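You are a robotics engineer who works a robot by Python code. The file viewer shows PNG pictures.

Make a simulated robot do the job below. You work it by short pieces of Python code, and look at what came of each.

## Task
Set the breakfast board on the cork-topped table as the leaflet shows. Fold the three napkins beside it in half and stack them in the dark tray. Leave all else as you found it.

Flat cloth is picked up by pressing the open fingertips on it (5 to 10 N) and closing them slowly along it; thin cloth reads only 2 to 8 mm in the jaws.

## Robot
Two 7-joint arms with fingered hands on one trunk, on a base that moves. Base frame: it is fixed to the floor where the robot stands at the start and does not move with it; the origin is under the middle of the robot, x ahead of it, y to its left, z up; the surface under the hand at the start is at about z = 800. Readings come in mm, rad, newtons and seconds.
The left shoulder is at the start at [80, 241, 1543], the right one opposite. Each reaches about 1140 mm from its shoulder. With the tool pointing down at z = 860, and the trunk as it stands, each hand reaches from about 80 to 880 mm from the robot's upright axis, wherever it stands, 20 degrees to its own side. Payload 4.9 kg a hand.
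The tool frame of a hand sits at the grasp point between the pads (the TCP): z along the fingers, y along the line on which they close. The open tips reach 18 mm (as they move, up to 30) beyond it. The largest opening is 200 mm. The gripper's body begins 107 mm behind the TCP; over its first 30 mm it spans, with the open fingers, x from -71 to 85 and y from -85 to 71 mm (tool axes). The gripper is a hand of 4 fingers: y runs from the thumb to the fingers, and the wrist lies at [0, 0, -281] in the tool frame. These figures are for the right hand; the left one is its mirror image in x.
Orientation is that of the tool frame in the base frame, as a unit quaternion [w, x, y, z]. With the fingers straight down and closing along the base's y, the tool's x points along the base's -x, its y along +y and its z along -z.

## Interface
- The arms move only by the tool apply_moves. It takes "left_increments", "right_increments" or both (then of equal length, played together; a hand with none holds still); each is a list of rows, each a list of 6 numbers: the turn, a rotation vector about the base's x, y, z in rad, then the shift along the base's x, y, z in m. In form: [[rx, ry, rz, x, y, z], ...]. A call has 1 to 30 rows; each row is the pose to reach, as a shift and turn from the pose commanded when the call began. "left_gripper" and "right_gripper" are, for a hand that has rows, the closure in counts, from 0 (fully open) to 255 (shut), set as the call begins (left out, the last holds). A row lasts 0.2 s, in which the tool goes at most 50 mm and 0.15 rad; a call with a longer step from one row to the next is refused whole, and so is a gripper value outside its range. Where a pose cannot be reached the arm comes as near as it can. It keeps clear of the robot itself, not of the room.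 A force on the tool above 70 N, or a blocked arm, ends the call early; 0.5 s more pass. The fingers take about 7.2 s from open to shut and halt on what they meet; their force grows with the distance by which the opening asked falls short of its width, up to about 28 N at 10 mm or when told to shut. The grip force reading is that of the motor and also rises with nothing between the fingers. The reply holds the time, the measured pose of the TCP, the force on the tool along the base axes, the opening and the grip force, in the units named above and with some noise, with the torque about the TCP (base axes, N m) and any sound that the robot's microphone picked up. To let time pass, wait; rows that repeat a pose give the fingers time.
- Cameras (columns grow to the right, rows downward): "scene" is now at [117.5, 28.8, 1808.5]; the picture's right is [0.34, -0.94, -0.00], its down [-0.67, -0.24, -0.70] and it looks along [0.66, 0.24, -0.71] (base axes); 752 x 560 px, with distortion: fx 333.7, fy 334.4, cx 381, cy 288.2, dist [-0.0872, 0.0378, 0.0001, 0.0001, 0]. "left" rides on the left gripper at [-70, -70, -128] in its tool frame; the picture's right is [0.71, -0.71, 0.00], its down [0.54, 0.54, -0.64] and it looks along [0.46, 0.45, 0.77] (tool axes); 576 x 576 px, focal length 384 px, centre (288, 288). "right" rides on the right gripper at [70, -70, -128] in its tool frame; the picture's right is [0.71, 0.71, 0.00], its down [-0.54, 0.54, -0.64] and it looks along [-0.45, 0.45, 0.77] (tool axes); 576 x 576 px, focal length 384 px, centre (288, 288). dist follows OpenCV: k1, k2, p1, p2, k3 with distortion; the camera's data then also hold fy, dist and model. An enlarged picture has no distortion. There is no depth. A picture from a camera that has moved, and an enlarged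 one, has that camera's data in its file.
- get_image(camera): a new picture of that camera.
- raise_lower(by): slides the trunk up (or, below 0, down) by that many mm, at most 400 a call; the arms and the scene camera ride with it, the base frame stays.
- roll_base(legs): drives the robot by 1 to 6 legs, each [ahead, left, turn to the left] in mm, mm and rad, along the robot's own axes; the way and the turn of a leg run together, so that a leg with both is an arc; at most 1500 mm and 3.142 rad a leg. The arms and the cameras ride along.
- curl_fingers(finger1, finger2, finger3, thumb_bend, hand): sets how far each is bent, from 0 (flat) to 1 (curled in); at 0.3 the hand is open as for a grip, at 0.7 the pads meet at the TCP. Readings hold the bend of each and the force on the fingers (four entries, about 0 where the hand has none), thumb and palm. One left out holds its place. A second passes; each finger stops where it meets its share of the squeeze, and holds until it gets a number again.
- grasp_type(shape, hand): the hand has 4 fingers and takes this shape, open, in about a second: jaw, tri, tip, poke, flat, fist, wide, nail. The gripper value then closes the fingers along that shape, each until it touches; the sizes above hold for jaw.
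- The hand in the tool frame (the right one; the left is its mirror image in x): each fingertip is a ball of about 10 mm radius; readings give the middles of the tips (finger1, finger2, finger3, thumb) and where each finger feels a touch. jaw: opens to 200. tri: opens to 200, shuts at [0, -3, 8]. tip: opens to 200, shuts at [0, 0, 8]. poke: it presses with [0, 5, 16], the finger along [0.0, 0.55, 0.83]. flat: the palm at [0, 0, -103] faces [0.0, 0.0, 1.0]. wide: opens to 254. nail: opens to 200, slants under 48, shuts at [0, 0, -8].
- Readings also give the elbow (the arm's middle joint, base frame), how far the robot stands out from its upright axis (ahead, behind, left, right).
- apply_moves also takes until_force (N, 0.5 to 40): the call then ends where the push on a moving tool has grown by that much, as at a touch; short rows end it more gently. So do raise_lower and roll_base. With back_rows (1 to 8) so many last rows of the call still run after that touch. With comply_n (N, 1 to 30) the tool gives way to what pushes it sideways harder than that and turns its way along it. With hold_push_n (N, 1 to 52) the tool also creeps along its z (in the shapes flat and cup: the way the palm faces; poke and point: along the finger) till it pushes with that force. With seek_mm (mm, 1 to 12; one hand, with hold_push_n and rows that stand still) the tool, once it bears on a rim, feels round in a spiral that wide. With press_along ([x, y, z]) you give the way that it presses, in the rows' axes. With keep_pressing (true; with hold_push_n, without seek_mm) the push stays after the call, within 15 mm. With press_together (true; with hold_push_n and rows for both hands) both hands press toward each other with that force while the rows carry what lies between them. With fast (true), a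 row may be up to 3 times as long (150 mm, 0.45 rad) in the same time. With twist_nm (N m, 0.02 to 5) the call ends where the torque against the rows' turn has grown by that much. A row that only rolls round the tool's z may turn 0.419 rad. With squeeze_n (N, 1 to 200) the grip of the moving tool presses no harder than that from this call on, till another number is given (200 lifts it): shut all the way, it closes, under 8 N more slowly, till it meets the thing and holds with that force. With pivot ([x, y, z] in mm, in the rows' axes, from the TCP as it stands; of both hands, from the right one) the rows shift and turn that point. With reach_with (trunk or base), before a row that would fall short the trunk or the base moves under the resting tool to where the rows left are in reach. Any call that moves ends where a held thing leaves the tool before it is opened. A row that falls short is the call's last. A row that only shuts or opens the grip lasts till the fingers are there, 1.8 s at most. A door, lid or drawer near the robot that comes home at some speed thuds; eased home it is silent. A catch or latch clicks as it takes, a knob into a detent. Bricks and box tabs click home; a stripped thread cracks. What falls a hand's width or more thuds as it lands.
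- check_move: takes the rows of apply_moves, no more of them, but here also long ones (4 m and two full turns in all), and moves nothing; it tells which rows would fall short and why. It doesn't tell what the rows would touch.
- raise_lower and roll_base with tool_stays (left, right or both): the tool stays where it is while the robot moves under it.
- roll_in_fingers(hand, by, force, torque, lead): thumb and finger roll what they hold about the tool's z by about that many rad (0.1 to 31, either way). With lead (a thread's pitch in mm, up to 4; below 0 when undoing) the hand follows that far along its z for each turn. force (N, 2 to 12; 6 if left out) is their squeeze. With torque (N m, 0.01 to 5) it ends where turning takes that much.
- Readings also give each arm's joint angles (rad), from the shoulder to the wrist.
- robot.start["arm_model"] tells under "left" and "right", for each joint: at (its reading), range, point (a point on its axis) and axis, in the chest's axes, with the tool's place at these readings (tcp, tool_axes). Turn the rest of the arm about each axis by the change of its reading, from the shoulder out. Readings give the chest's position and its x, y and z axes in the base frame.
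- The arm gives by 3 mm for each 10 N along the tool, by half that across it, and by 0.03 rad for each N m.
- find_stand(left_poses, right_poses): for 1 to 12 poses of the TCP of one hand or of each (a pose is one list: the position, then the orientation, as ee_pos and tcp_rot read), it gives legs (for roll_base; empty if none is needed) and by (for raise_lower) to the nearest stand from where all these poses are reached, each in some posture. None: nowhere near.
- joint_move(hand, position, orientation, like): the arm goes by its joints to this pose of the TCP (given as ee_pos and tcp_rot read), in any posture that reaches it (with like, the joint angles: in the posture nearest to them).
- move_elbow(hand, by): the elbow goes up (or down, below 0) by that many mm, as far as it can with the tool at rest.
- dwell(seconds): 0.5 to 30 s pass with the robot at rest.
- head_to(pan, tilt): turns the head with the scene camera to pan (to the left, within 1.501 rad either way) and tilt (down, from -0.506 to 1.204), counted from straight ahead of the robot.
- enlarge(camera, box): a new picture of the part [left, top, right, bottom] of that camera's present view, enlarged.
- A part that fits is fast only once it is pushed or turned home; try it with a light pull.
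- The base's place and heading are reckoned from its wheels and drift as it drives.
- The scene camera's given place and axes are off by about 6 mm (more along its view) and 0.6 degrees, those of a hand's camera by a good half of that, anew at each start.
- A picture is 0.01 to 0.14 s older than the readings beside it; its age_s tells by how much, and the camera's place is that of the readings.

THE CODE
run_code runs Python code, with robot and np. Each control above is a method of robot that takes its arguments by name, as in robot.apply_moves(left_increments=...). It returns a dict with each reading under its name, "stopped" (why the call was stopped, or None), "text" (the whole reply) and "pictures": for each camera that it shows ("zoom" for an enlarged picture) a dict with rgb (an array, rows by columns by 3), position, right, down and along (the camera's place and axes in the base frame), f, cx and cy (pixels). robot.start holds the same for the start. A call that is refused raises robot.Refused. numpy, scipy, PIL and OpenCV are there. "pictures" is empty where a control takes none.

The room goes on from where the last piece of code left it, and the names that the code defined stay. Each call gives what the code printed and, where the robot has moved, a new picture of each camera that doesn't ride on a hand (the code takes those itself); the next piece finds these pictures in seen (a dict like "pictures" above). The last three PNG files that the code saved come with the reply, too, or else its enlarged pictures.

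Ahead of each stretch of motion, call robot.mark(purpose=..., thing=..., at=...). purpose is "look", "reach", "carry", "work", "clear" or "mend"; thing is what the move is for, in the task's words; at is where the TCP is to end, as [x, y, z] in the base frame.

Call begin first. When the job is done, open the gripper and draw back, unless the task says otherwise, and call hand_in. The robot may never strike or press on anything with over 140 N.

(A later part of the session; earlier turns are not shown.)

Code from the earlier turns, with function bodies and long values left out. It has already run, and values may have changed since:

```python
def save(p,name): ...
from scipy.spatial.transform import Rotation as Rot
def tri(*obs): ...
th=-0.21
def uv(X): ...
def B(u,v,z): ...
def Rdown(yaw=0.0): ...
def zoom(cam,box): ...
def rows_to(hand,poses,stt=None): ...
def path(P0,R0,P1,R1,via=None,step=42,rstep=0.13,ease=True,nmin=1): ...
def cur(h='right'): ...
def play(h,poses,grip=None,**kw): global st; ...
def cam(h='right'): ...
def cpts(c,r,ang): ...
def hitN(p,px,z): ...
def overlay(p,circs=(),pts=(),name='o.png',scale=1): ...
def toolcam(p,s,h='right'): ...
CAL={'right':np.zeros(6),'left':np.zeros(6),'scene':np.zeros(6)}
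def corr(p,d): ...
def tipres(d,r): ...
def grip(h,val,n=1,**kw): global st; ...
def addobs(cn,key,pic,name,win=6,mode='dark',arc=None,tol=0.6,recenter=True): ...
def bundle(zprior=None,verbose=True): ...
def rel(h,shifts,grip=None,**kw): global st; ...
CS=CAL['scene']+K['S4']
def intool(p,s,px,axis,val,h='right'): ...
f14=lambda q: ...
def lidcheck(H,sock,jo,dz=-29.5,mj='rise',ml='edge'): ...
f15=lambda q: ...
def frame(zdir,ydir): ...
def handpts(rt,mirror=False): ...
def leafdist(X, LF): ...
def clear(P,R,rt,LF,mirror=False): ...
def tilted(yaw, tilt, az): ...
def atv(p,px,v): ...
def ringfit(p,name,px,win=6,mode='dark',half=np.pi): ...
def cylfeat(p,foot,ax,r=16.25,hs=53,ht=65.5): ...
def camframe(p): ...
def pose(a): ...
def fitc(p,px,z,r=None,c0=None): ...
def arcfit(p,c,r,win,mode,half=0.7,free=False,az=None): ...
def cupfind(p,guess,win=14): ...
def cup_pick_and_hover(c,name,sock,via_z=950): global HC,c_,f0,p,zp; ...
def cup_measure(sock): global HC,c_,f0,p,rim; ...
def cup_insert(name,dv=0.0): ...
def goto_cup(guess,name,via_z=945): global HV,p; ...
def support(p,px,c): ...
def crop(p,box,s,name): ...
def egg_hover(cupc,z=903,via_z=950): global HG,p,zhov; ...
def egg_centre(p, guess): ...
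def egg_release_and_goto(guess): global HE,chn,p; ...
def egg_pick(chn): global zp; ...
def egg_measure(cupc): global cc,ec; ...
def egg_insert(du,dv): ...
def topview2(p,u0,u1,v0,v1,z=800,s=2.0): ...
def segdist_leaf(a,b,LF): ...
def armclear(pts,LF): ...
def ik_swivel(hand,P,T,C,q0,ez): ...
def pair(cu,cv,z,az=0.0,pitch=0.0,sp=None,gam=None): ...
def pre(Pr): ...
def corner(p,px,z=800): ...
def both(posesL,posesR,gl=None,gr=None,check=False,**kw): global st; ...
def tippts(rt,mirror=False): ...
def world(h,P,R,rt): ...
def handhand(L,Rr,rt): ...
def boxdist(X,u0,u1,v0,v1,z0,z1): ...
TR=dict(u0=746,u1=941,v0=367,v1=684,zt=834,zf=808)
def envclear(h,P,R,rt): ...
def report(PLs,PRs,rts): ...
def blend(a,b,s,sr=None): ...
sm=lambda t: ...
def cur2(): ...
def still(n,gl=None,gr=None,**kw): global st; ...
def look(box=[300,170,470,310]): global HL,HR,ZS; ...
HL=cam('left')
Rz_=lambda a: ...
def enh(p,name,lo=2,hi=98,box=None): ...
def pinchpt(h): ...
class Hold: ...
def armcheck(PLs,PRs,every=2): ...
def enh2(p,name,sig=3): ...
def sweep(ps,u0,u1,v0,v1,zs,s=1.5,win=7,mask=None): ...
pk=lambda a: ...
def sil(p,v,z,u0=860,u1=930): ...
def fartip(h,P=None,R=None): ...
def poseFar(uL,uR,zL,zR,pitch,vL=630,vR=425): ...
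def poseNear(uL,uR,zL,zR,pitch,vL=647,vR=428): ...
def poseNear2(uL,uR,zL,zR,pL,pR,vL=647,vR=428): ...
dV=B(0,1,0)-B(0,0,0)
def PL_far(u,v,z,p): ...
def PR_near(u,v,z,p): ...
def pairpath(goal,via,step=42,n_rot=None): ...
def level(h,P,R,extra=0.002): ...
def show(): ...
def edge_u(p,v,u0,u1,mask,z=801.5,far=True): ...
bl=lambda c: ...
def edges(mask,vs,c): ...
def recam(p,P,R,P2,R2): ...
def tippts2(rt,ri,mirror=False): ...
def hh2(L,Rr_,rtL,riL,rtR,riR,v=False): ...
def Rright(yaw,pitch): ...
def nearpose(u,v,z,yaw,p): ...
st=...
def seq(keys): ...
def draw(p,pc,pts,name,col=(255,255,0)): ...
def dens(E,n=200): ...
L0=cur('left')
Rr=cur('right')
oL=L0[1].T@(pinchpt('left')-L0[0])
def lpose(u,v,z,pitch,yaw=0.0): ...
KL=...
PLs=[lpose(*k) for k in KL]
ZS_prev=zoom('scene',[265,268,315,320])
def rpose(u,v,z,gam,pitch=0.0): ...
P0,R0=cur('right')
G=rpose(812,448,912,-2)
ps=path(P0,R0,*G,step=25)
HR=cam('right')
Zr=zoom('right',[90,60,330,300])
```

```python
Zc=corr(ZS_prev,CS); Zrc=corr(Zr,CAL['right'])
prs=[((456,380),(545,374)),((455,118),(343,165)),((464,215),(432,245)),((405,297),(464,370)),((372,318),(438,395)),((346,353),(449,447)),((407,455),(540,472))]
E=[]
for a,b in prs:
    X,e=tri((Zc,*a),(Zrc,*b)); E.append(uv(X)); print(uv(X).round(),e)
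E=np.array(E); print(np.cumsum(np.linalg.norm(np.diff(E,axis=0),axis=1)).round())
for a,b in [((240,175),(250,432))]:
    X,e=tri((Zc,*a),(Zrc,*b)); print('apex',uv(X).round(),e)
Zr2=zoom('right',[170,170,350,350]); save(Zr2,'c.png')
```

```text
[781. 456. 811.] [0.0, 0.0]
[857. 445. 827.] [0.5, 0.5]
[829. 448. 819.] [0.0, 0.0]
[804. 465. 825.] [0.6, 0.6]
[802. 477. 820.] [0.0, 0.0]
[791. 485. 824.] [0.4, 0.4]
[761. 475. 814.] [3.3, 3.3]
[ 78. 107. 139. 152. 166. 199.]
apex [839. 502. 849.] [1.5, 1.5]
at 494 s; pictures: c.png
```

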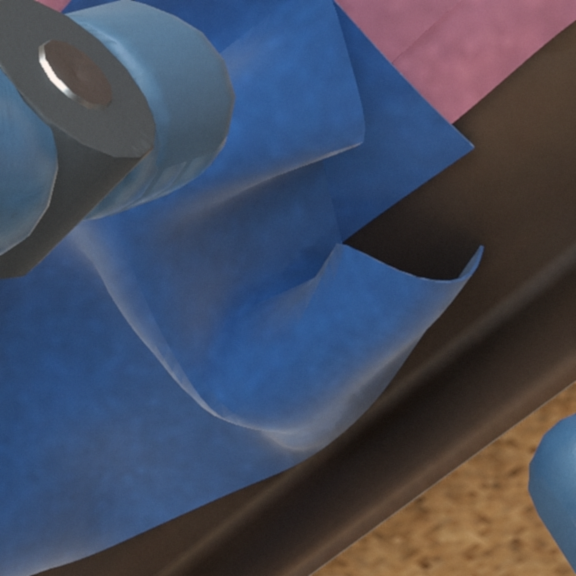

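```python
print(TR, st['right_fingertips'])
G0=rpose(830,469,831.5,-10); G1=rpose(837,463,831.5,-10)
P0,R0=cur('right')
ps=path(P0,R0,*G0,via=[B(828,468,875)],step=22)
for p in ps: print(uv(p[0]).round(),hh2(cur('left'),p,10,116,39,145,True),{k:round(x) for k,x in envclear('right',*p,39).items()})
print(hh2(cur('left'),G1,10,116,10,116,True),envclear('right',*G1,10))
print(robot.check_move(right_increments=[[float(x) for x in r] for r in rows_to('right',ps)])['text'])
```

```text
{'u0': 746, 'u1': 941, 'v0': 367, 'v1': 684, 'zt': 834, 'zf': 808} [[145.9, 0.1, -13.1], [-0.5, 41.5, 7.8], [-146.3, -0.2, -13.2], [-0.3, -41.9, 7.9]]
[815. 451. 906.] (np.float64(18.3), array([ -70.,  -70., -128.]), array([-81.,   0., -83.])) {'leaf': 127, 'tray': 60, 'board': 125, 'holder': 461}
[820. 458. 893.] (np.float64(16.4), array([ -70.,  -70., -128.]), array([-74.,   0., -92.])) {'leaf': 133, 'tray': 52, 'board': 116, 'holder': 465}
[826. 466. 875.] (np.float64(10.2), array([ -70.,  -70., -128.]), array([ -48.,    0., -150.])) {'leaf': 143, 'tray': 42, 'board': 104, 'holder': 469}
[829. 468. 854.] (np.float64(6.7), array([ -70.,  -70., -128.]), array([ -48.,    0., -150.])) {'leaf': 152, 'tray': 29, 'board': 97, 'holder': 471}
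[830. 469. 839.] (np.float64(11.3), array([ -70.,  -70., -128.]), array([ -48.,    0., -150.])) {'leaf': 159, 'tray': 19, 'board': 96, 'holder': 472}
[830. 469. 832.] (np.float64(15.0), array([ -70.,  -70., -128.]), array([ -48.,    0., -150.])) {'leaf': 162, 'tray': 16, 'board': 94, 'holder': 473}
(np.float64(18.1), array([ -70.,  -70., -128.]), array([ -48.,    0., -150.])) {'leaf': np.float64(168.3927315752005), 'tray': np.float64(19.93202721637016), 'board': np.float64(103.66640549360648), 'holder': np.float64(465.0239712437108)}
every row is in reach
right fingertips at the last pose, as now bent (base frame): [[854.0, 150.0, 845.0], [870.0, 302.0, 824.0], [964.0, 421.0, 846.0], [948.0, 270.0, 824.0]]
at 494 s; pictures: scene
```

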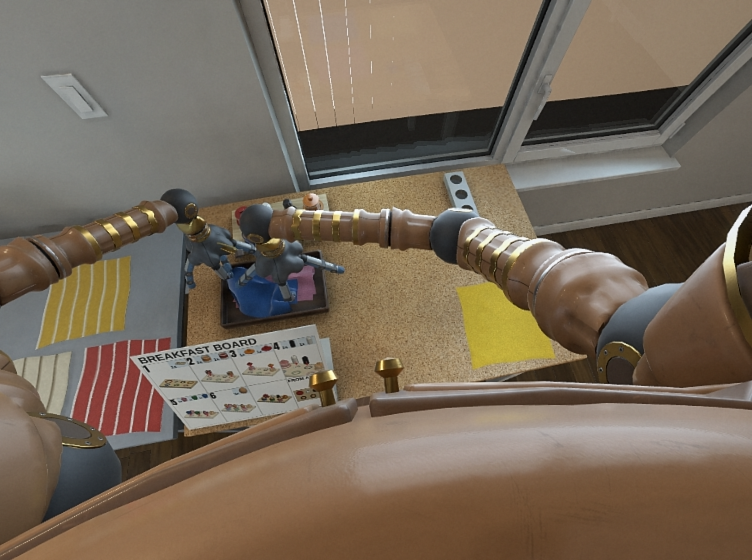

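```python
def trayclear(h,P,R,rt,ri):
    m=tippts2(rt,ri,h=='left'); X=np.array([uv(x) for x in P+m[:,:3]@R.T]); T=TR
    Xb=P+m[:,:3]@R.T
    walls=[(T['u0']-9,T['u0'],T['v0']-9,T['v1']+9),(T['u1'],T['u1']+9,T['v0']-9,T['v1']+9),(T['u0'],T['u1'],T['v0']-9,T['v0']),(T['u0'],T['u1'],T['v1'],T['v1']+9)]
    return [round(float((boxdist(Xb,*w,800,T['zt'])-m[:,3]).min()),1) for w in walls]
print(trayclear('right',*G1,10,116),trayclear('right',*G1,10,145),trayclear('right',*G0,39,145))
ps=path(P0,R0,*G0,via=[B(824,462,865)],step=20)
La=cur('left'); Lb=lpose(901,645,873,0.1)
PLs=[blend(La,Lb,sm(min(1,(i+1)/3))) for i in range(len(ps))]
print([round(hh2(a,b,10,116,39,145)) for a,b in zip(PLs,ps)])
robot.mark(purpose='mend',thing='blue napkin',at=[float(x) for x in G0[0]])
both(PLs,ps,gr=180)
look([245,250,335,325])
```

```text
[43.7, 54.1, -4.7, 96.3] [43.7, 54.1, 20.4, 68.3] [16.1, 41.0, 16.7, 62.3]
[22, 25, 29, 21, 17, 18, 19]
t 496.0 stop None | pos [1017.   442.8  878.9] uv [902.35 645.08 878.9 ] F [0.0, -1.4, 0.6] w 8.1 g 11.8 | elbow [ 626.21  827.72 1378.  ] q [0.93, 1.227, -2.07, 1.415, 1.342, -1.138, 0.829] chest z 1546.8
t 496.0 stop None | pos [909.3 286.1 831.5] uv [829.68 469.37 831.5 ] F [0.9, 1.2, 1.3] w 58.8 g 0.1 | elbow [ 659.29  101.67 1226.  ] q [-0.084, 0.752, -1.381, 1.129, 0.745, -1.367, -1.747] chest z 1546.8
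at 496 s; pictures: scene, a.png, b.png, c.png
```

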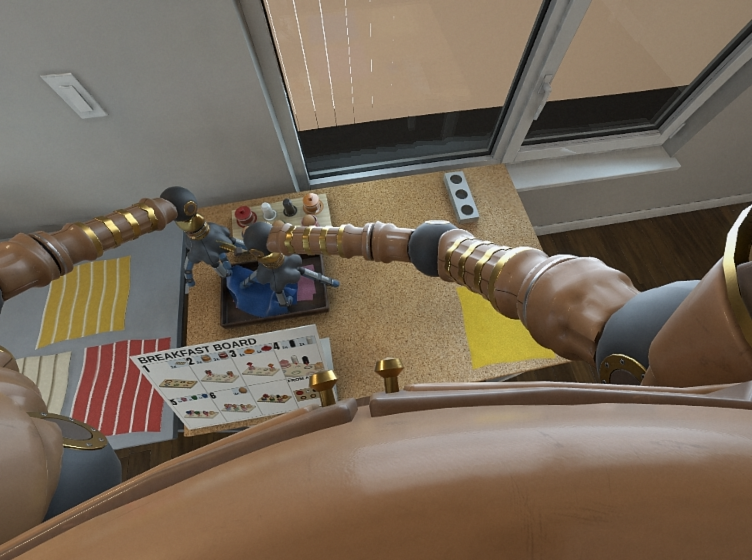

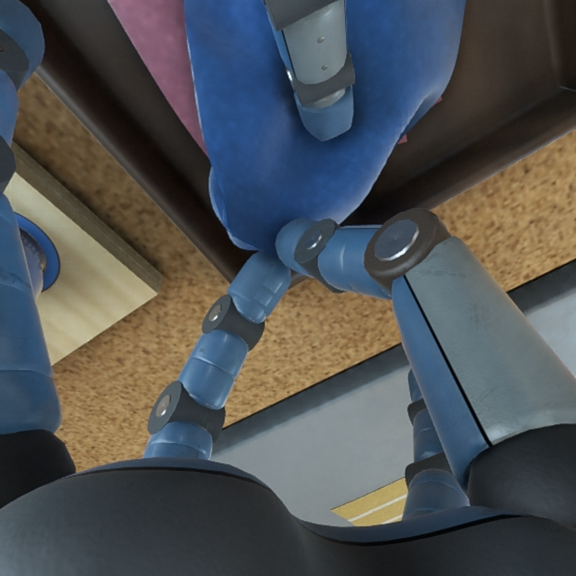

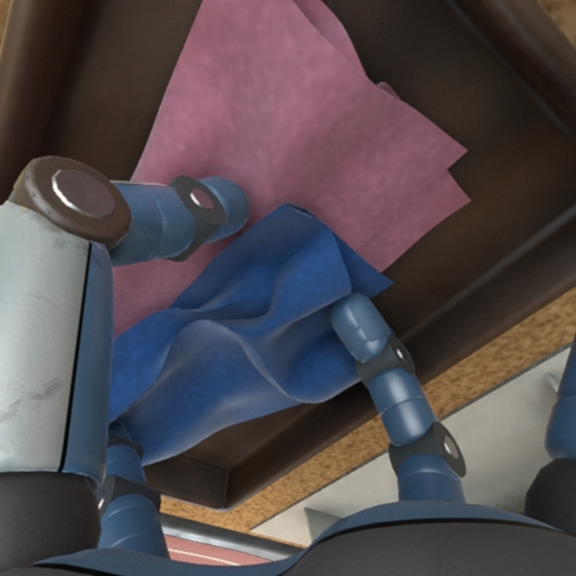

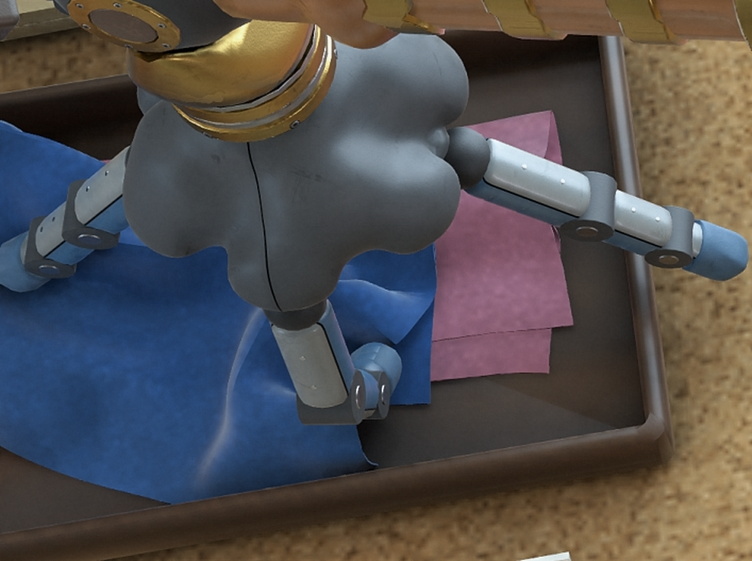

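```python
Ga=cur('right'); Gb=rpose(833,467.5,831,-10)
ps=[blend(G0,Gb,(i+1)/7) for i in range(7)]
play('right',ps,grip=226,squeeze_n=12)
look([255,260,325,320]); Zr=zoom('right',[170,150,410,390]); save(Zr,'a.png')
```

```text
t 498.1 stop None | pos [911.5 283.4 831.9] uv [832.4  467.19 831.9 ] F [0.3, 1.4, 0.3] w 21.1 g 3.0 | elbow [ 660.27  101.88 1227.  ] q [-0.082, 0.754, -1.375, 1.121, 0.756, -1.368, -1.759] chest z 1546.8
at 499 s; pictures: scene, b.png, c.png, a.png
```

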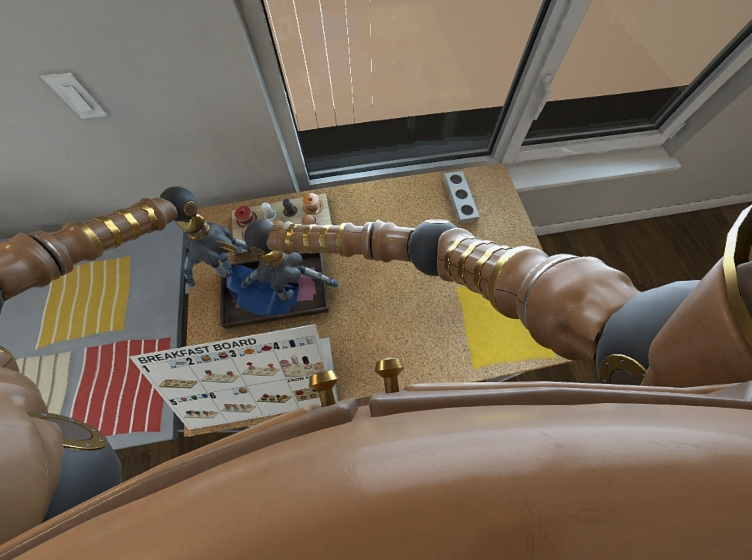

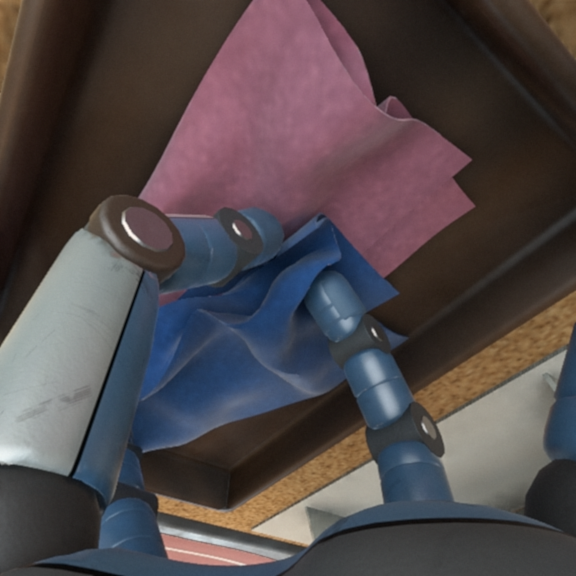

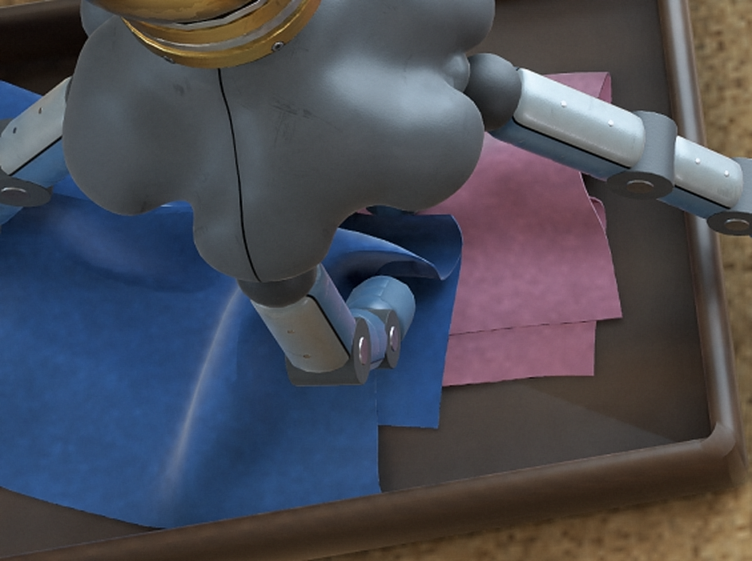

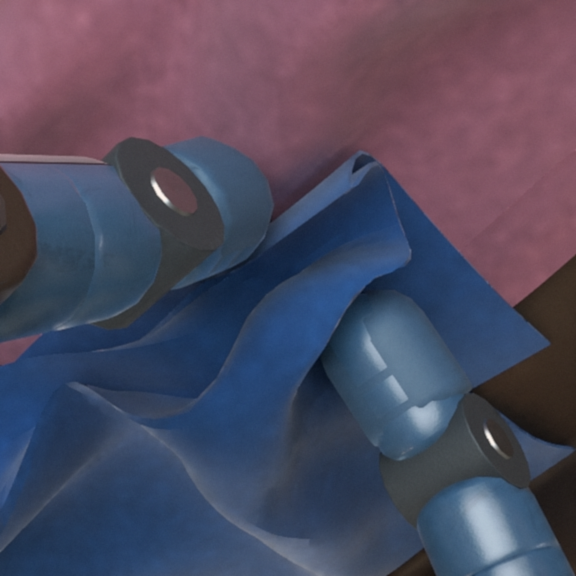

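```python
ks=[(834,466.8,832),(837,466,832.3),(839.5,465.3,832.3),(841,464.5,832.3),(841.5,464,832.3),(841.5,463,832.5),(841.5,461,836),(842,459,844),(842,457,854),(842,456,862)]
ps=[rpose(*k,-10) for k in ks]
play('right',ps,grip=255,squeeze_n=12)
t=np.array(st['right_fingertips']); print(t, np.linalg.norm(t[1]-t[3]))
look([215,240,335,330]); Zr=zoom('right',[170,150,410,390]); save(Zr,'a.png')
```

```text
t 501.2 stop None | pos [919.4 270.5 861.5] uv [842.81 456.22 861.5 ] F [1.6, 2.0, -1.6] w 0.0 g 12.3 | elbow [ 670.1    84.55 1234.  ] q [-0.024, 0.778, -1.396, 1.203, 0.764, -1.422, -1.745] chest z 1547.2
[[ 122.7    0.3    4.1]
 [   0.4   11.5   13.3]
 [-123.7   -0.2    3. ]
 [   0.4   -7.6   12.4]] 19.121192431435862
at 501 s; pictures: scene, b.png, c.png, a.png
```

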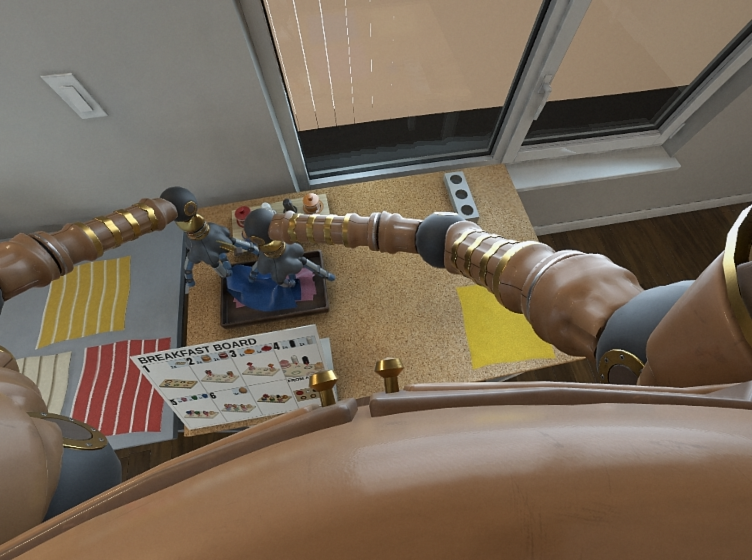

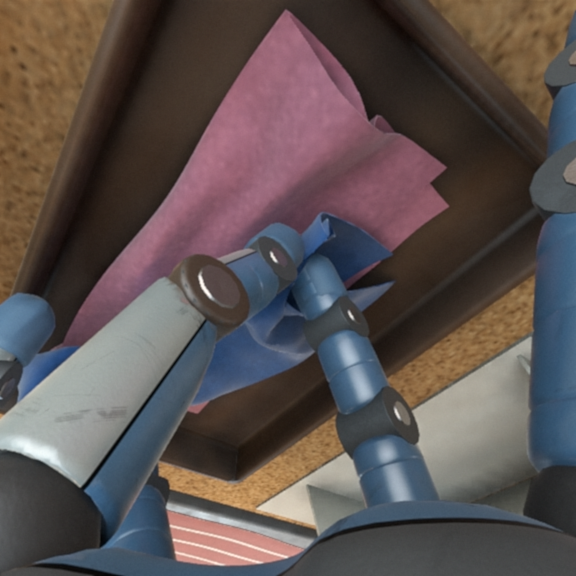

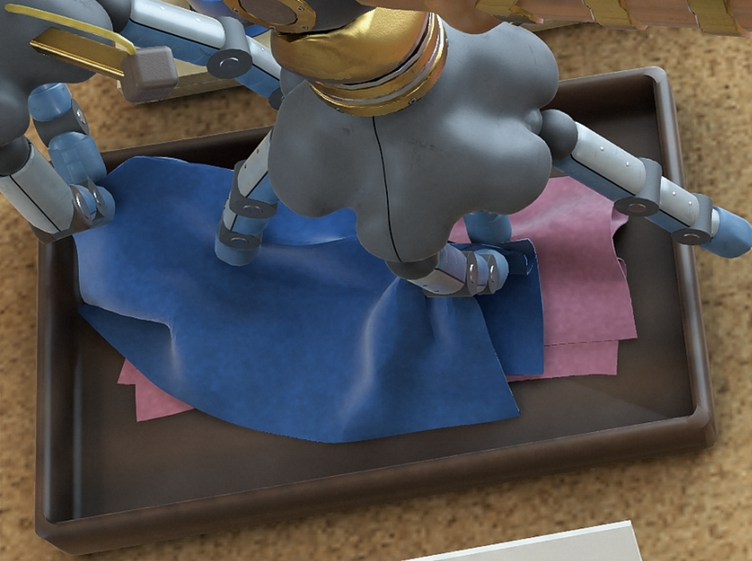

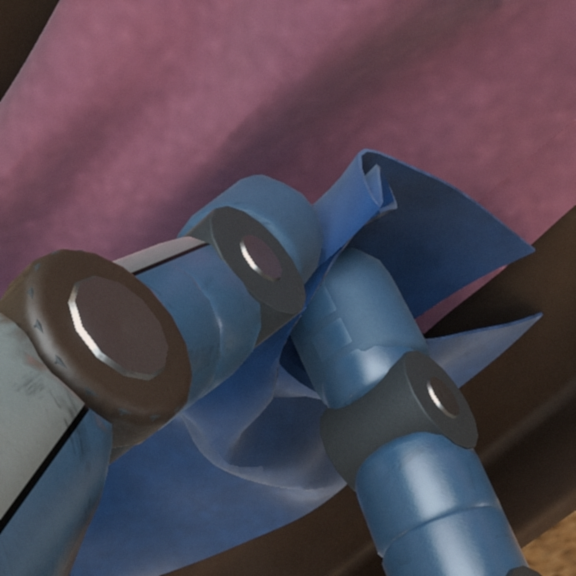

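```python
oR=cur('right')[1].T@(pinchpt('right')-cur('right')[0]); print(oR,uv(pinchpt('right')),uv(pinchpt('left')))
def rp(u,v,z,gam,pitch=0.0):
    R=rpose(0,0,0,gam,pitch)[1]; return (B(u,v,z)-R@oR,R)
KL=[(900,645,879,0.1),(896,644,893,0.09),(888,642,912,0.07),(874,640,931,0.05),(856,637,946,0.03),(836,635,955,0.015),(818,633,959,0.0),(806,632,960,0),(802,631.5,960,0)]
KR=[(843,455,854,-10),(842,452,865,-9),(839,447,881,-7),(834,441,897,-4),(826,435,911,-1),(817,430,921,2.5),(808,426,926,5.5),(801,424,928,7.5),(798,423.5,928,8)]
PL=[lpose(*k) for k in KL]; PR=[rp(*k) for k in KR]
for a,b,k1,k2 in zip(PL,PR,KL,KR): print(round(np.linalg.norm(np.array(k1[:3])-k2[:3])),hh2(a,b,10,116,10,116,True),{k:round(min(x,envclear('right',*b,10)[k])) for k,x in envclear('left',*a,10).items()})
print(both(PL,PR,check=True)[:200]); armcheck(PL,PR)
```

```text
[ 0.4   1.95 12.85] [840.86 456.17 848.64] [901.24 645.04 872.95]
200 (np.float64(19.0), array([ -70.,  -70., -128.]), array([ -48.,    0., -150.])) {'leaf': 163, 'tray': 42, 'board': 53, 'holder': 457}
201 (np.float64(20.6), array([ -70.,  -70., -128.]), array([ -48.,    0., -150.])) {'leaf': 160, 'tray': 56, 'board': 65, 'holder': 455}
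203 (np.float64(23.2), array([ -70.,  -70., -128.]), array([ -48.,    0., -150.])) {'leaf': 154, 'tray': 75, 'board': 84, 'holder': 451}
206 (np.float64(27.7), array([ -70.,  -70., -128.]), array([ -48.,    0., -150.])) {'leaf': 147, 'tray': 90, 'board': 107, 'holder': 447}
207 (np.float64(23.1), array([-105.,    0.,  -30.]), array([-93.,   0., -54.])) {'leaf': 139, 'tray': 96, 'board': 131, 'holder': 444}
209 (np.float64(17.8), array([-108.,    0.,  -24.]), array([-93.,   0., -54.])) {'leaf': 131, 'tray': 101, 'board': 151, 'holder': 442}
210 (np.float64(13.6), array([-108.,    0.,  -24.]), array([-96.,   0., -48.])) {'leaf': 123, 'tray': 100, 'board': 162, 'holder': 441}
211 (np.float64(12.1), array([-108.,    0.,  -24.]), array([-96.,   0., -48.])) {'leaf': 117, 'tray': 99, 'board': 169, 'holder': 441}
210 (np.float64(12.0), array([-108.,    0.,  -24.]), array([-96.,   0., -48.])) {'leaf': 114, 'tray': 98, 'board': 172, 'holder': 441}
every row is in reach
left fingertips at the last pose, as now bent (base frame): [[916.0, 336.0, 961.0], [925.0, 451.0, 961.0], [917.0, 566.0, 959.0], [906.0, 451.0, 959.0]]
right fingertips at the l
left [(0, 0.0, 206, 1377), (2, 0.0, 219, 1398), (4, 0.0, 223, 1420), (6, 0.0, 210, 1428), (8, 0.0, 202, 1429)] [ 1.17  1.36 -2.13  1.93  1.16 -1.16  1.11]
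right [(0, 0.0, 152, 1236), (2, 0.0, 164, 1239), (4, 0.0, 175, 1242), (6, 0.0, 175, 1242), (8, 0.0, 171, 1241)] [ 0.16  0.81 -1.51  1.54  0.81 -1.59 -1.93]
at 501 s; pictures: scene
```

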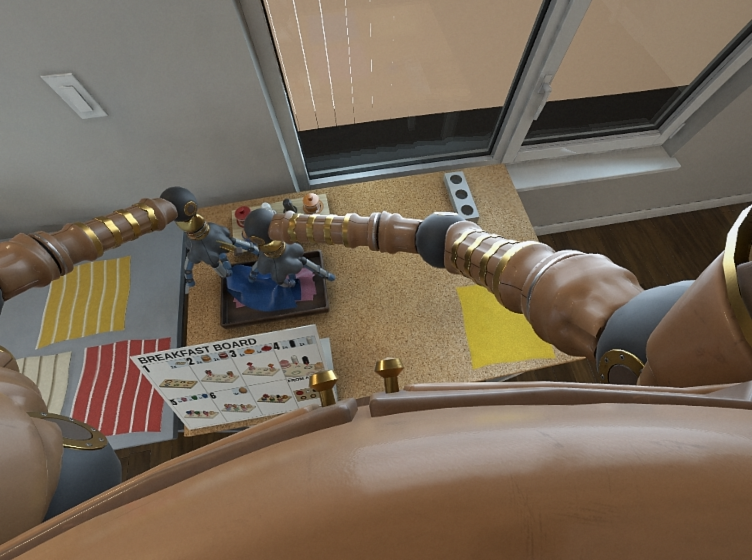

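```python
KR=[(842,455,854,-10),(841,452,865,-9),(838,448,881,-7),(833,442,897,-4),(825,437,911,-1),(816,432,921,3),(807,428.5,926,6.5),(800,426.5,928,8.5),(797,426,928,9)]
PR=[rp(*k) for k in KR]
robot.mark(purpose='mend',thing='blue napkin',at=[float(x) for x in PR[-1][0]])
both(PL,PR)
look([215,240,335,330])
```

```text
t 503.6 stop None | pos [917.  450.6 966.1] uv [802.92 631.86 966.1 ] F [0.8, -1.4, -1.4] w 8.1 g 11.8 | elbow [ 545.62  903.59 1432.  ] q [1.182, 1.361, -2.126, 1.948, 1.155, -1.154, 1.114] chest z 1546.6
t 503.6 stop None | pos [869.9 250.2 940.9] uv [798.63 426.04 940.9 ] F [0.8, 1.7, -0.8] w 0.0 g 11.7 | elbow [ 679.67   25.24 1239.  ] q [0.157, 0.806, -1.508, 1.553, 0.805, -1.602, -1.941] chest z 1546.6
at 505 s; pictures: scene, a.png, b.png, c.png
```

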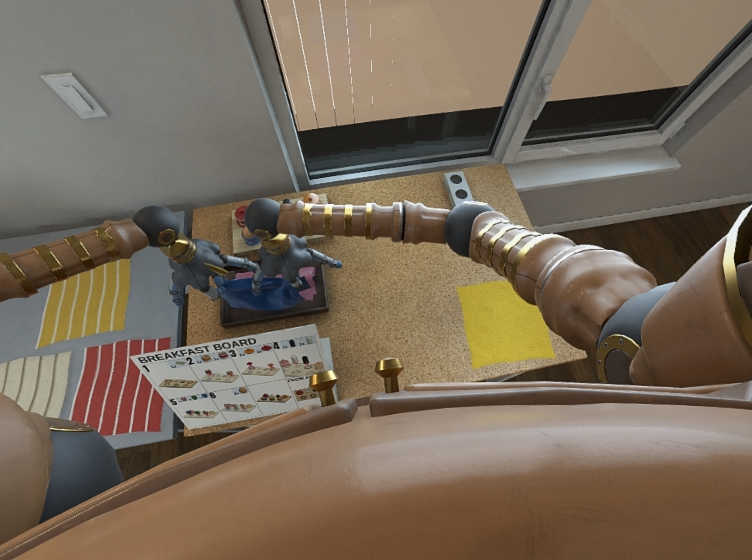

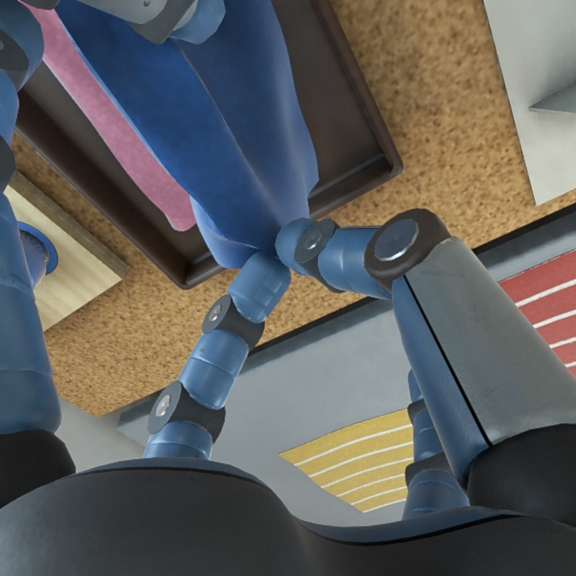

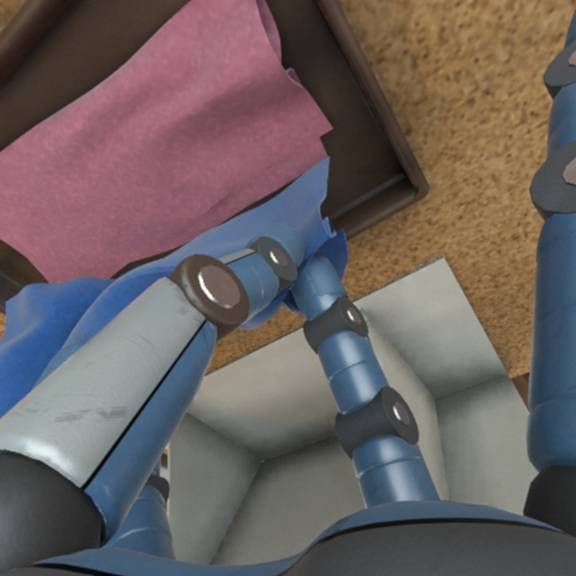

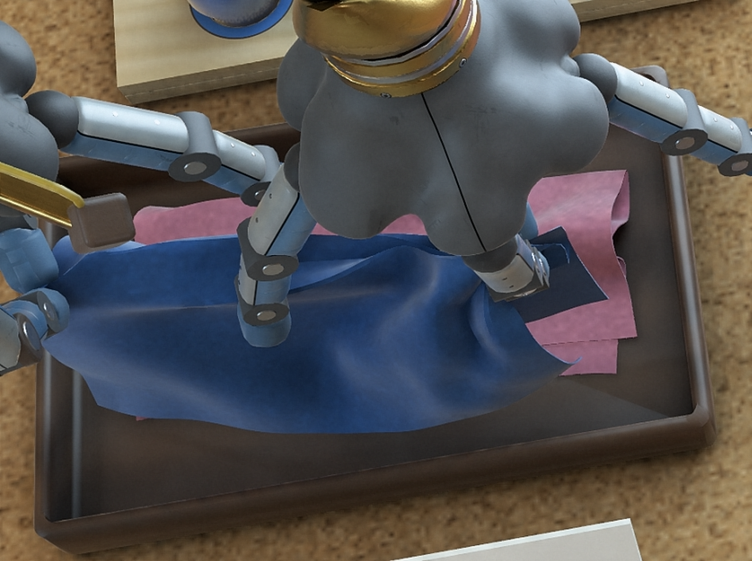

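```python
Zc=corr(ZS,CS); HRc=corr(HR,CAL['right'])
for n,a,p,b in [('far right',(607,298),HRc,(329,158)),('near right',(583,357),HRc,(345,231)),('near left',(97,405),HL,(318,180))]:
    X,e=tri((Zc,*a),(p,*b)); print(n,uv(X).round(),e)
Z1=zoom('right',[0,200,220,420]); save(Z1,'a.png')
Z2=zoom('left',[150,130,350,330]); save(Z2,'b.png')
Z3=zoom('right',[260,130,400,290]); save(Z3,'c.png')
```

```text
far right [802. 400. 859.] [0.0, 0.0]
near right [766. 413. 873.] [0.2, 0.2]
near left [786. 641. 877.] [0.1, 0.1]
at 505 s; pictures: a.png, b.png, c.png
```

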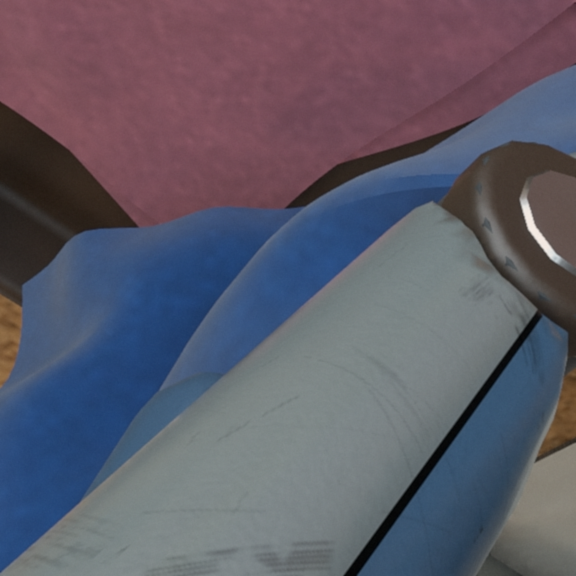

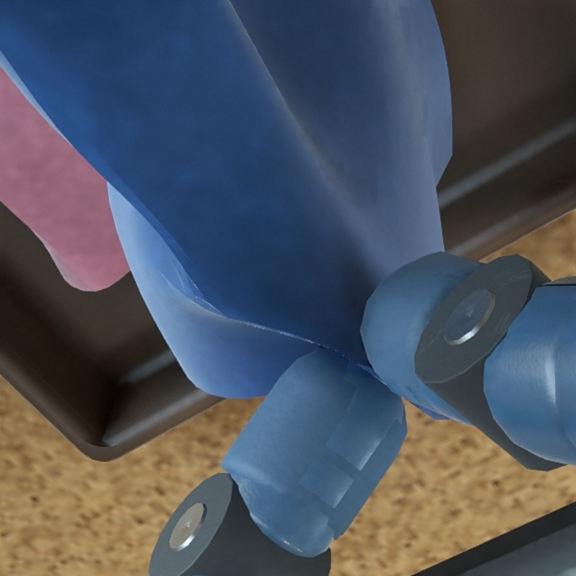

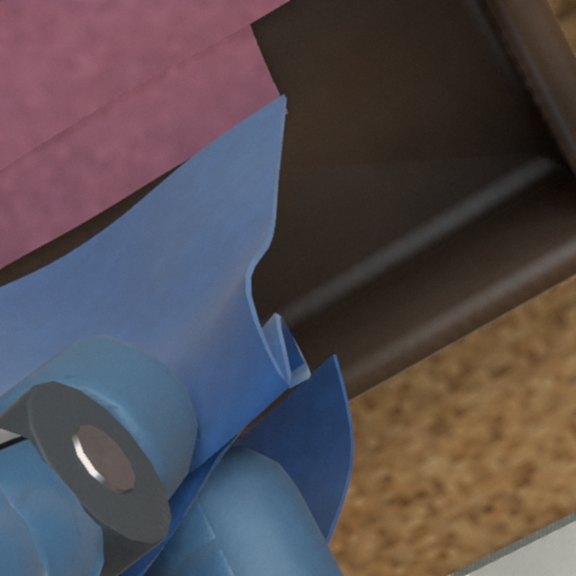

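```python
KL=[(802,631.5,955,0),(803,631.5,945,0),(805,631.5,933,0.01),(811,631.5,921,0.02),(821,631.5,909,0.035),(833,631.5,897,0.05)]
KR=[(797,426,923,9),(797,426,913,9,0),(798,426,901,9,0.01),(801,426,889,8,0.02),(807,426,878,7,0.035),(815,426,868,6,0.05)]
PL=[lpose(*k) for k in KL]; PR=[rp(*k) for k in KR]
print([(round(np.linalg.norm(np.array(k1[:3])-k2[:3])),round(hh2(a,b,10,116,10,123))) for a,b,k1,k2 in zip(PL,PR,KL,KR)])
robot.mark(purpose='work',thing='blue napkin',at=[float(x) for x in PR[-1][0]])
both(PL,PR)
look([215,240,335,330])
```

```text
[(208, 14), (208, 15), (208, 16), (208, 17), (208, 18), (208, 20)]
t 507.5 stop None | pos [946.9 443.9 902.5] uv [833.56 631.54 902.5 ] F [-0.6, -0.1, -0.9] w 8.1 g 11.6 | elbow [ 577.02  871.43 1393.  ] q [1.084, 1.267, -2.14, 1.721, 1.19, -1.121, 1.021] chest z 1547.8
t 507.5 stop None | pos [889.3 247.3 880.7] uv [818.21 427.25 880.7 ] F [1.0, 0.8, 0.2] w 0.0 g 11.6 | elbow [ 670.96   46.9  1232.  ] q [0.094, 0.778, -1.477, 1.347, 0.815, -1.491, -1.995] chest z 1547.8
at 508 s; pictures: scene, a.png, b.png, c.png
```

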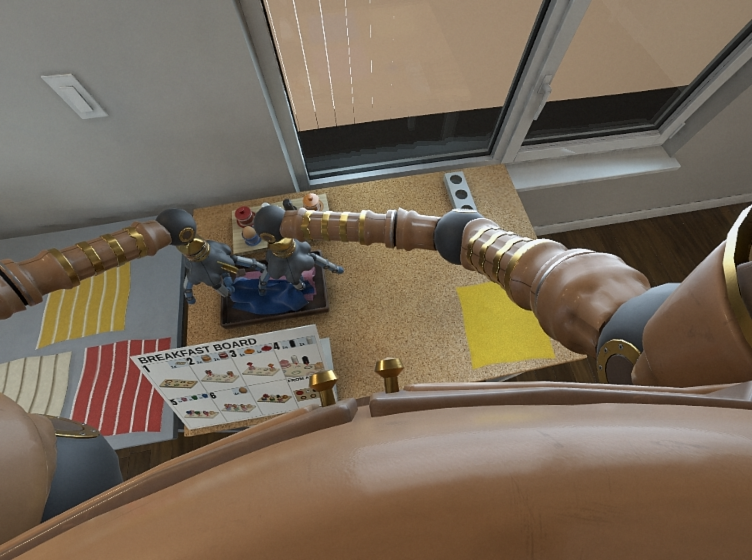

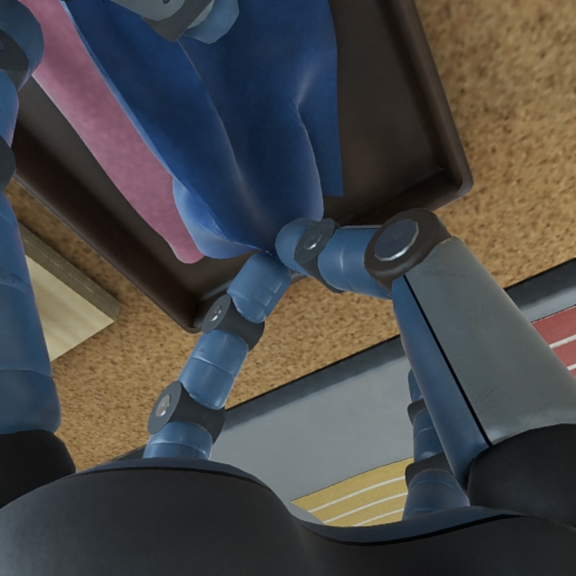

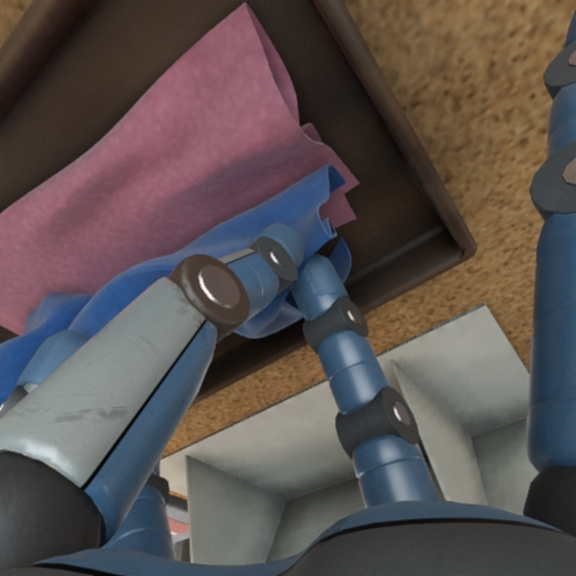

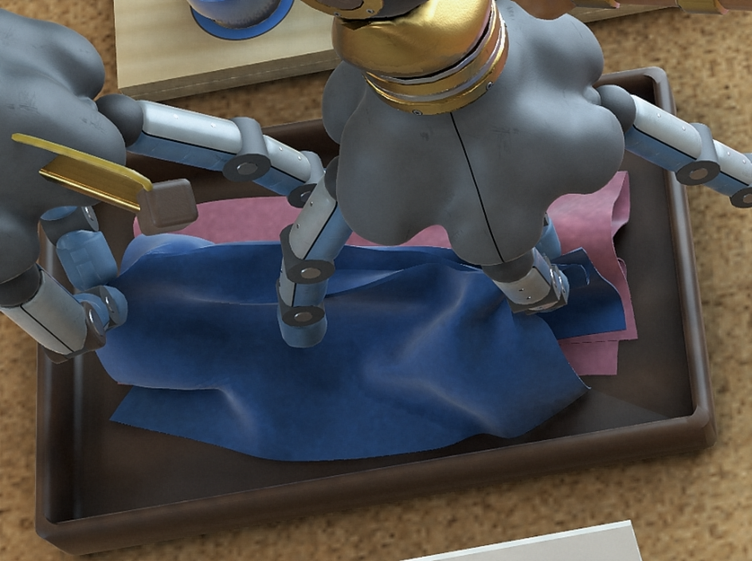

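```python
KL=[(841,631.5,892,0.055),(855,631.5,883,0.07),(870,631,873,0.085),(884,630.5,863,0.1),(894,630,856,0.11),(899,630,853,0.11)]
KR=[(821,426,865,6,0.055),(832,426,860,5,0.07),(843,426.5,855,4,0.085),(853,426.5,850,3,0.1),(861,427,846,2.5,0.11),(865,427,844,2,0.11)]
PL=[lpose(*k) for k in KL]; PR=[rp(*k) for k in KR]
print([(round(np.linalg.norm(np.array(k1[:3])-k2[:3])),round(hh2(a,b,10,116,10,123))) for a,b,k1,k2 in zip(PL,PR,KL,KR)], trayclear('left',*PL[-1],10,116),trayclear('right',*PR[-1],10,123),envclear('left',*PL[-1],10))
both(PL,PR)
look([215,240,335,330])
```

```text
[(208, 22), (208, 23), (207, 25), (207, 27), (206, 28), (206, 29)] [119.1, 13.9, 140.2, 43.4] [88.7, 40.5, 46.3, 124.8] {'leaf': np.float64(235.51623641470528), 'tray': np.float64(21.427785104128084), 'board': np.float64(38.58543096385771), 'holder': np.float64(609.9673193842567)}
t 509.7 stop None | pos [1011.9  429.2  859.2] uv [900.2  630.71 859.2 ] F [-0.6, -0.7, 0.5] w 8.1 g 12.4 | elbow [ 631.29  813.47 1362.  ] q [0.901, 1.187, -2.066, 1.372, 1.332, -1.136, 0.82] chest z 1547.9
t 509.7 stop None | pos [938.5 237.1 856.9] uv [868.46 427.53 856.9 ] F [-0.8, 0.2, -0.7] w 0.0 g 11.9 | elbow [ 684.62   83.55 1250.  ] q [-0.023, 0.822, -1.37, 1.068, 0.922, -1.414, -2.101] chest z 1547.9
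at 510 s; pictures: scene, a.png, b.png, c.png
```

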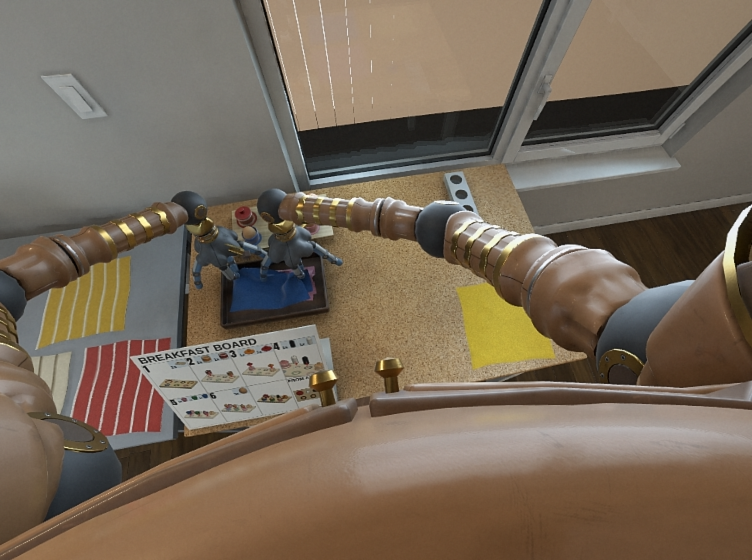

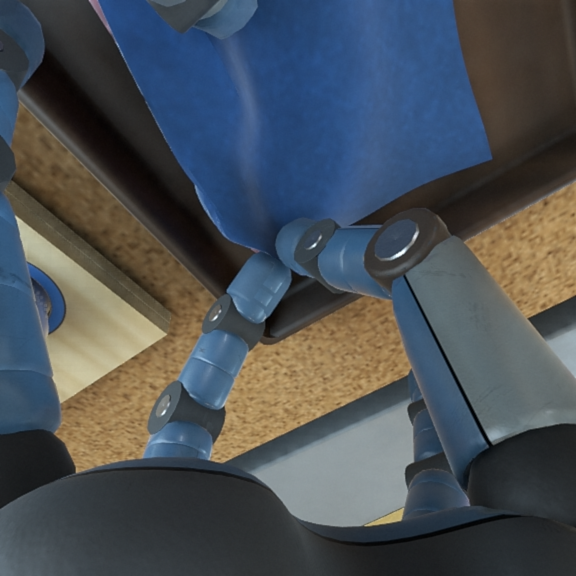

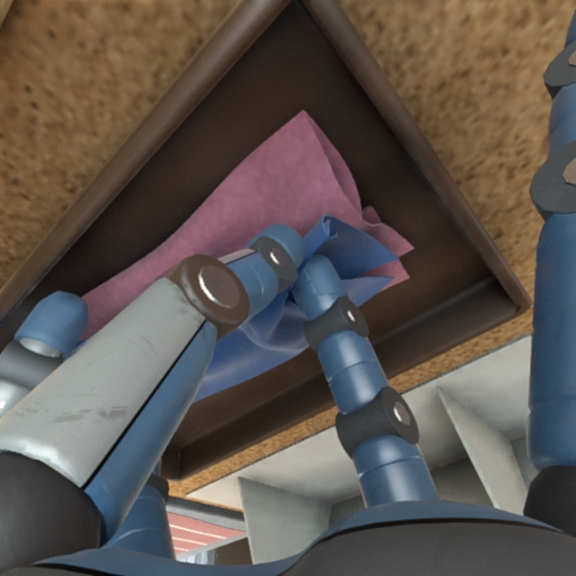

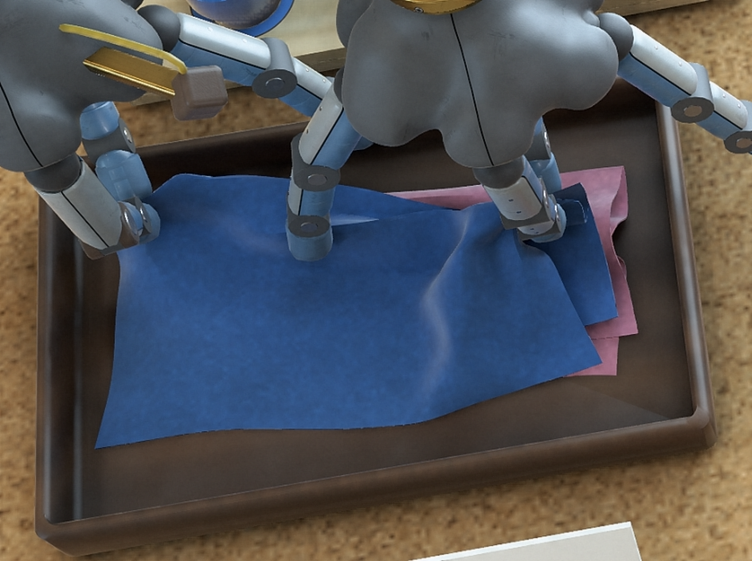

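```python
KL=[(899,630,853,0.11)]*3+[(898,630,856,0.1),(897,631,868,0.08),(895,633,888,0.05),(893,637,912,0.02),(891,642,930,0.0),(890,645,938,0)]
KR=[(867,427,844,2,0.11),(871,427,844,2,0.11),(875,427,845,2,0.11),(879,427,848,2,0.1),(880,426,860,2,0.08),(878,422,880,3,0.05),(874,414,902,4,0.02),(869,403,920,5,0),(866,396,928,5,0)]
PL=[lpose(*k) for k in KL]; PR=[rp(*k) for k in KR]
print([round(hh2(a,b,32,145,32,145)) for a,b in zip(PL,PR)], trayclear('left',*PL[0],32,145),trayclear('right',*PR[3],32,145),envclear('left',*PL[0],32),envclear('right',*PR[3],32))
```

```text
[26, 23, 19, 14, 12, 15, 21, 29, 33] [102.6, 6.4, 115.9, 38.1] [85.0, 18.8, 52.7, 107.8] {'leaf': np.float64(235.51623641470528), 'tray': np.float64(6.352837341630046), 'board': np.float64(26.850488834827914), 'holder': np.float64(609.9673193842567)} {'leaf': np.float64(214.08361745753436), 'tray': np.float64(18.792874068817294), 'board': np.float64(42.77777030599001), 'holder': np.float64(410.941387105205)}
at 510 s; pictures: none, as the robot has not moved
```

```python
robot.mark(purpose='clear',thing='blue napkin',at=[float(x) for x in PR[-1][0]])
both(PL,PR,gl=207,gr=200)
look([215,240,335,330])
```

```text
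t 512.0 stop None | pos [1005.5  445.4  943.5] uv [890.56 645.22 943.5 ] F [0.0, -0.4, -1.3] w 37.7 g 0.0 | elbow [ 596.85  869.52 1419.  ] q [1.044, 1.323, -2.065, 1.669, 1.258, -1.126, 0.969] chest z 1547.3
t 512.0 stop None | pos [931.1 206.4 940.8] uv [867.62 395.96 940.8 ] F [0.7, 2.1, -0.4] w 43.7 g 0.0 | elbow [ 692.93   15.8  1255.  ] q [0.18, 0.848, -1.461, 1.438, 0.84, -1.56, -1.998] chest z 1547.3
at 512 s; pictures: scene, a.png, b.png, c.png
```

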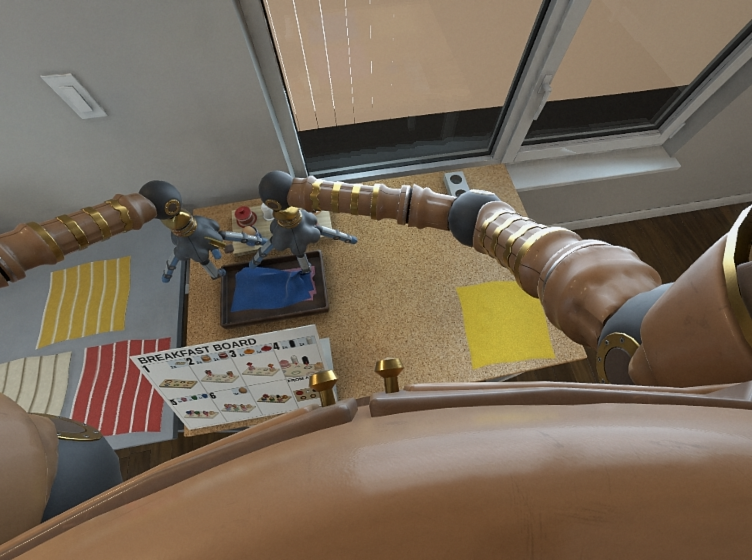

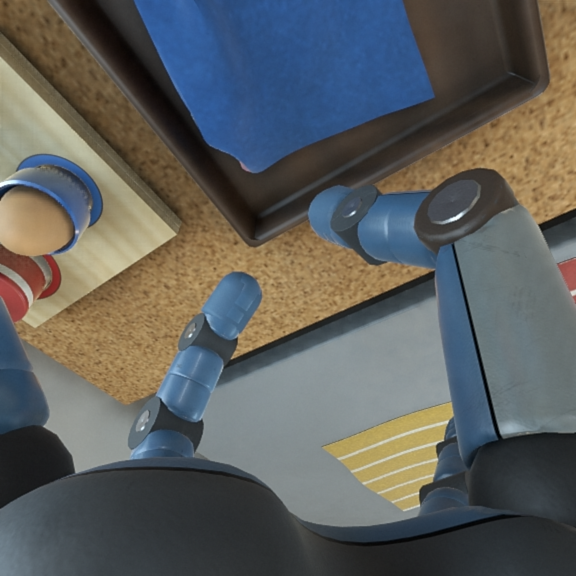

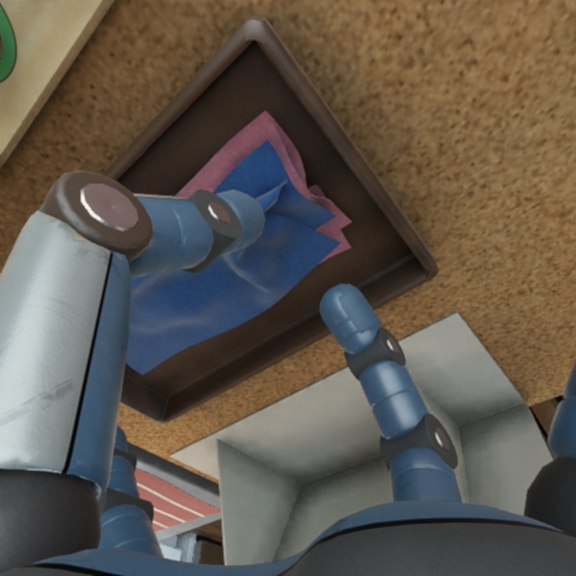

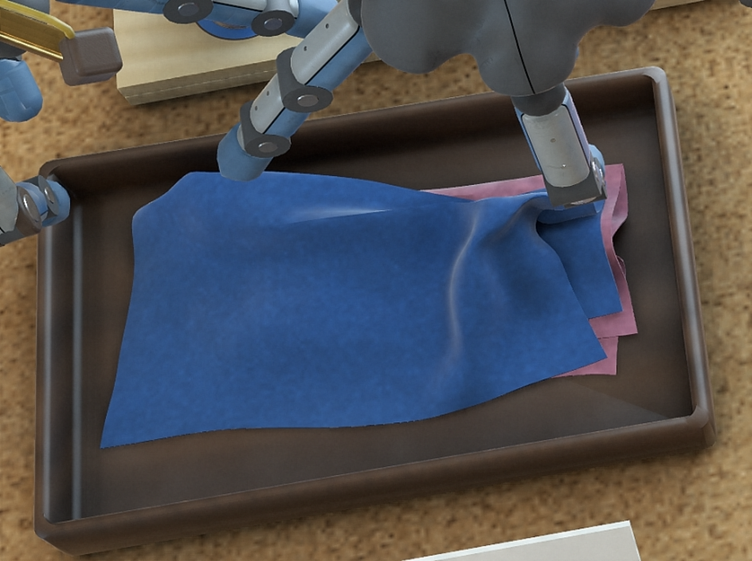

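```python
Zr=zoom('right',[200,100,380,280]); save(Zr,'a.png')
Zl=zoom('left',[160,0,460,220]); save(Zl,'b.png')
Zs=zoom('scene',[275,258,325,308]); save(Zs,'c.png')
```

```text
at 512 s; pictures: a.png, b.png, c.png
```

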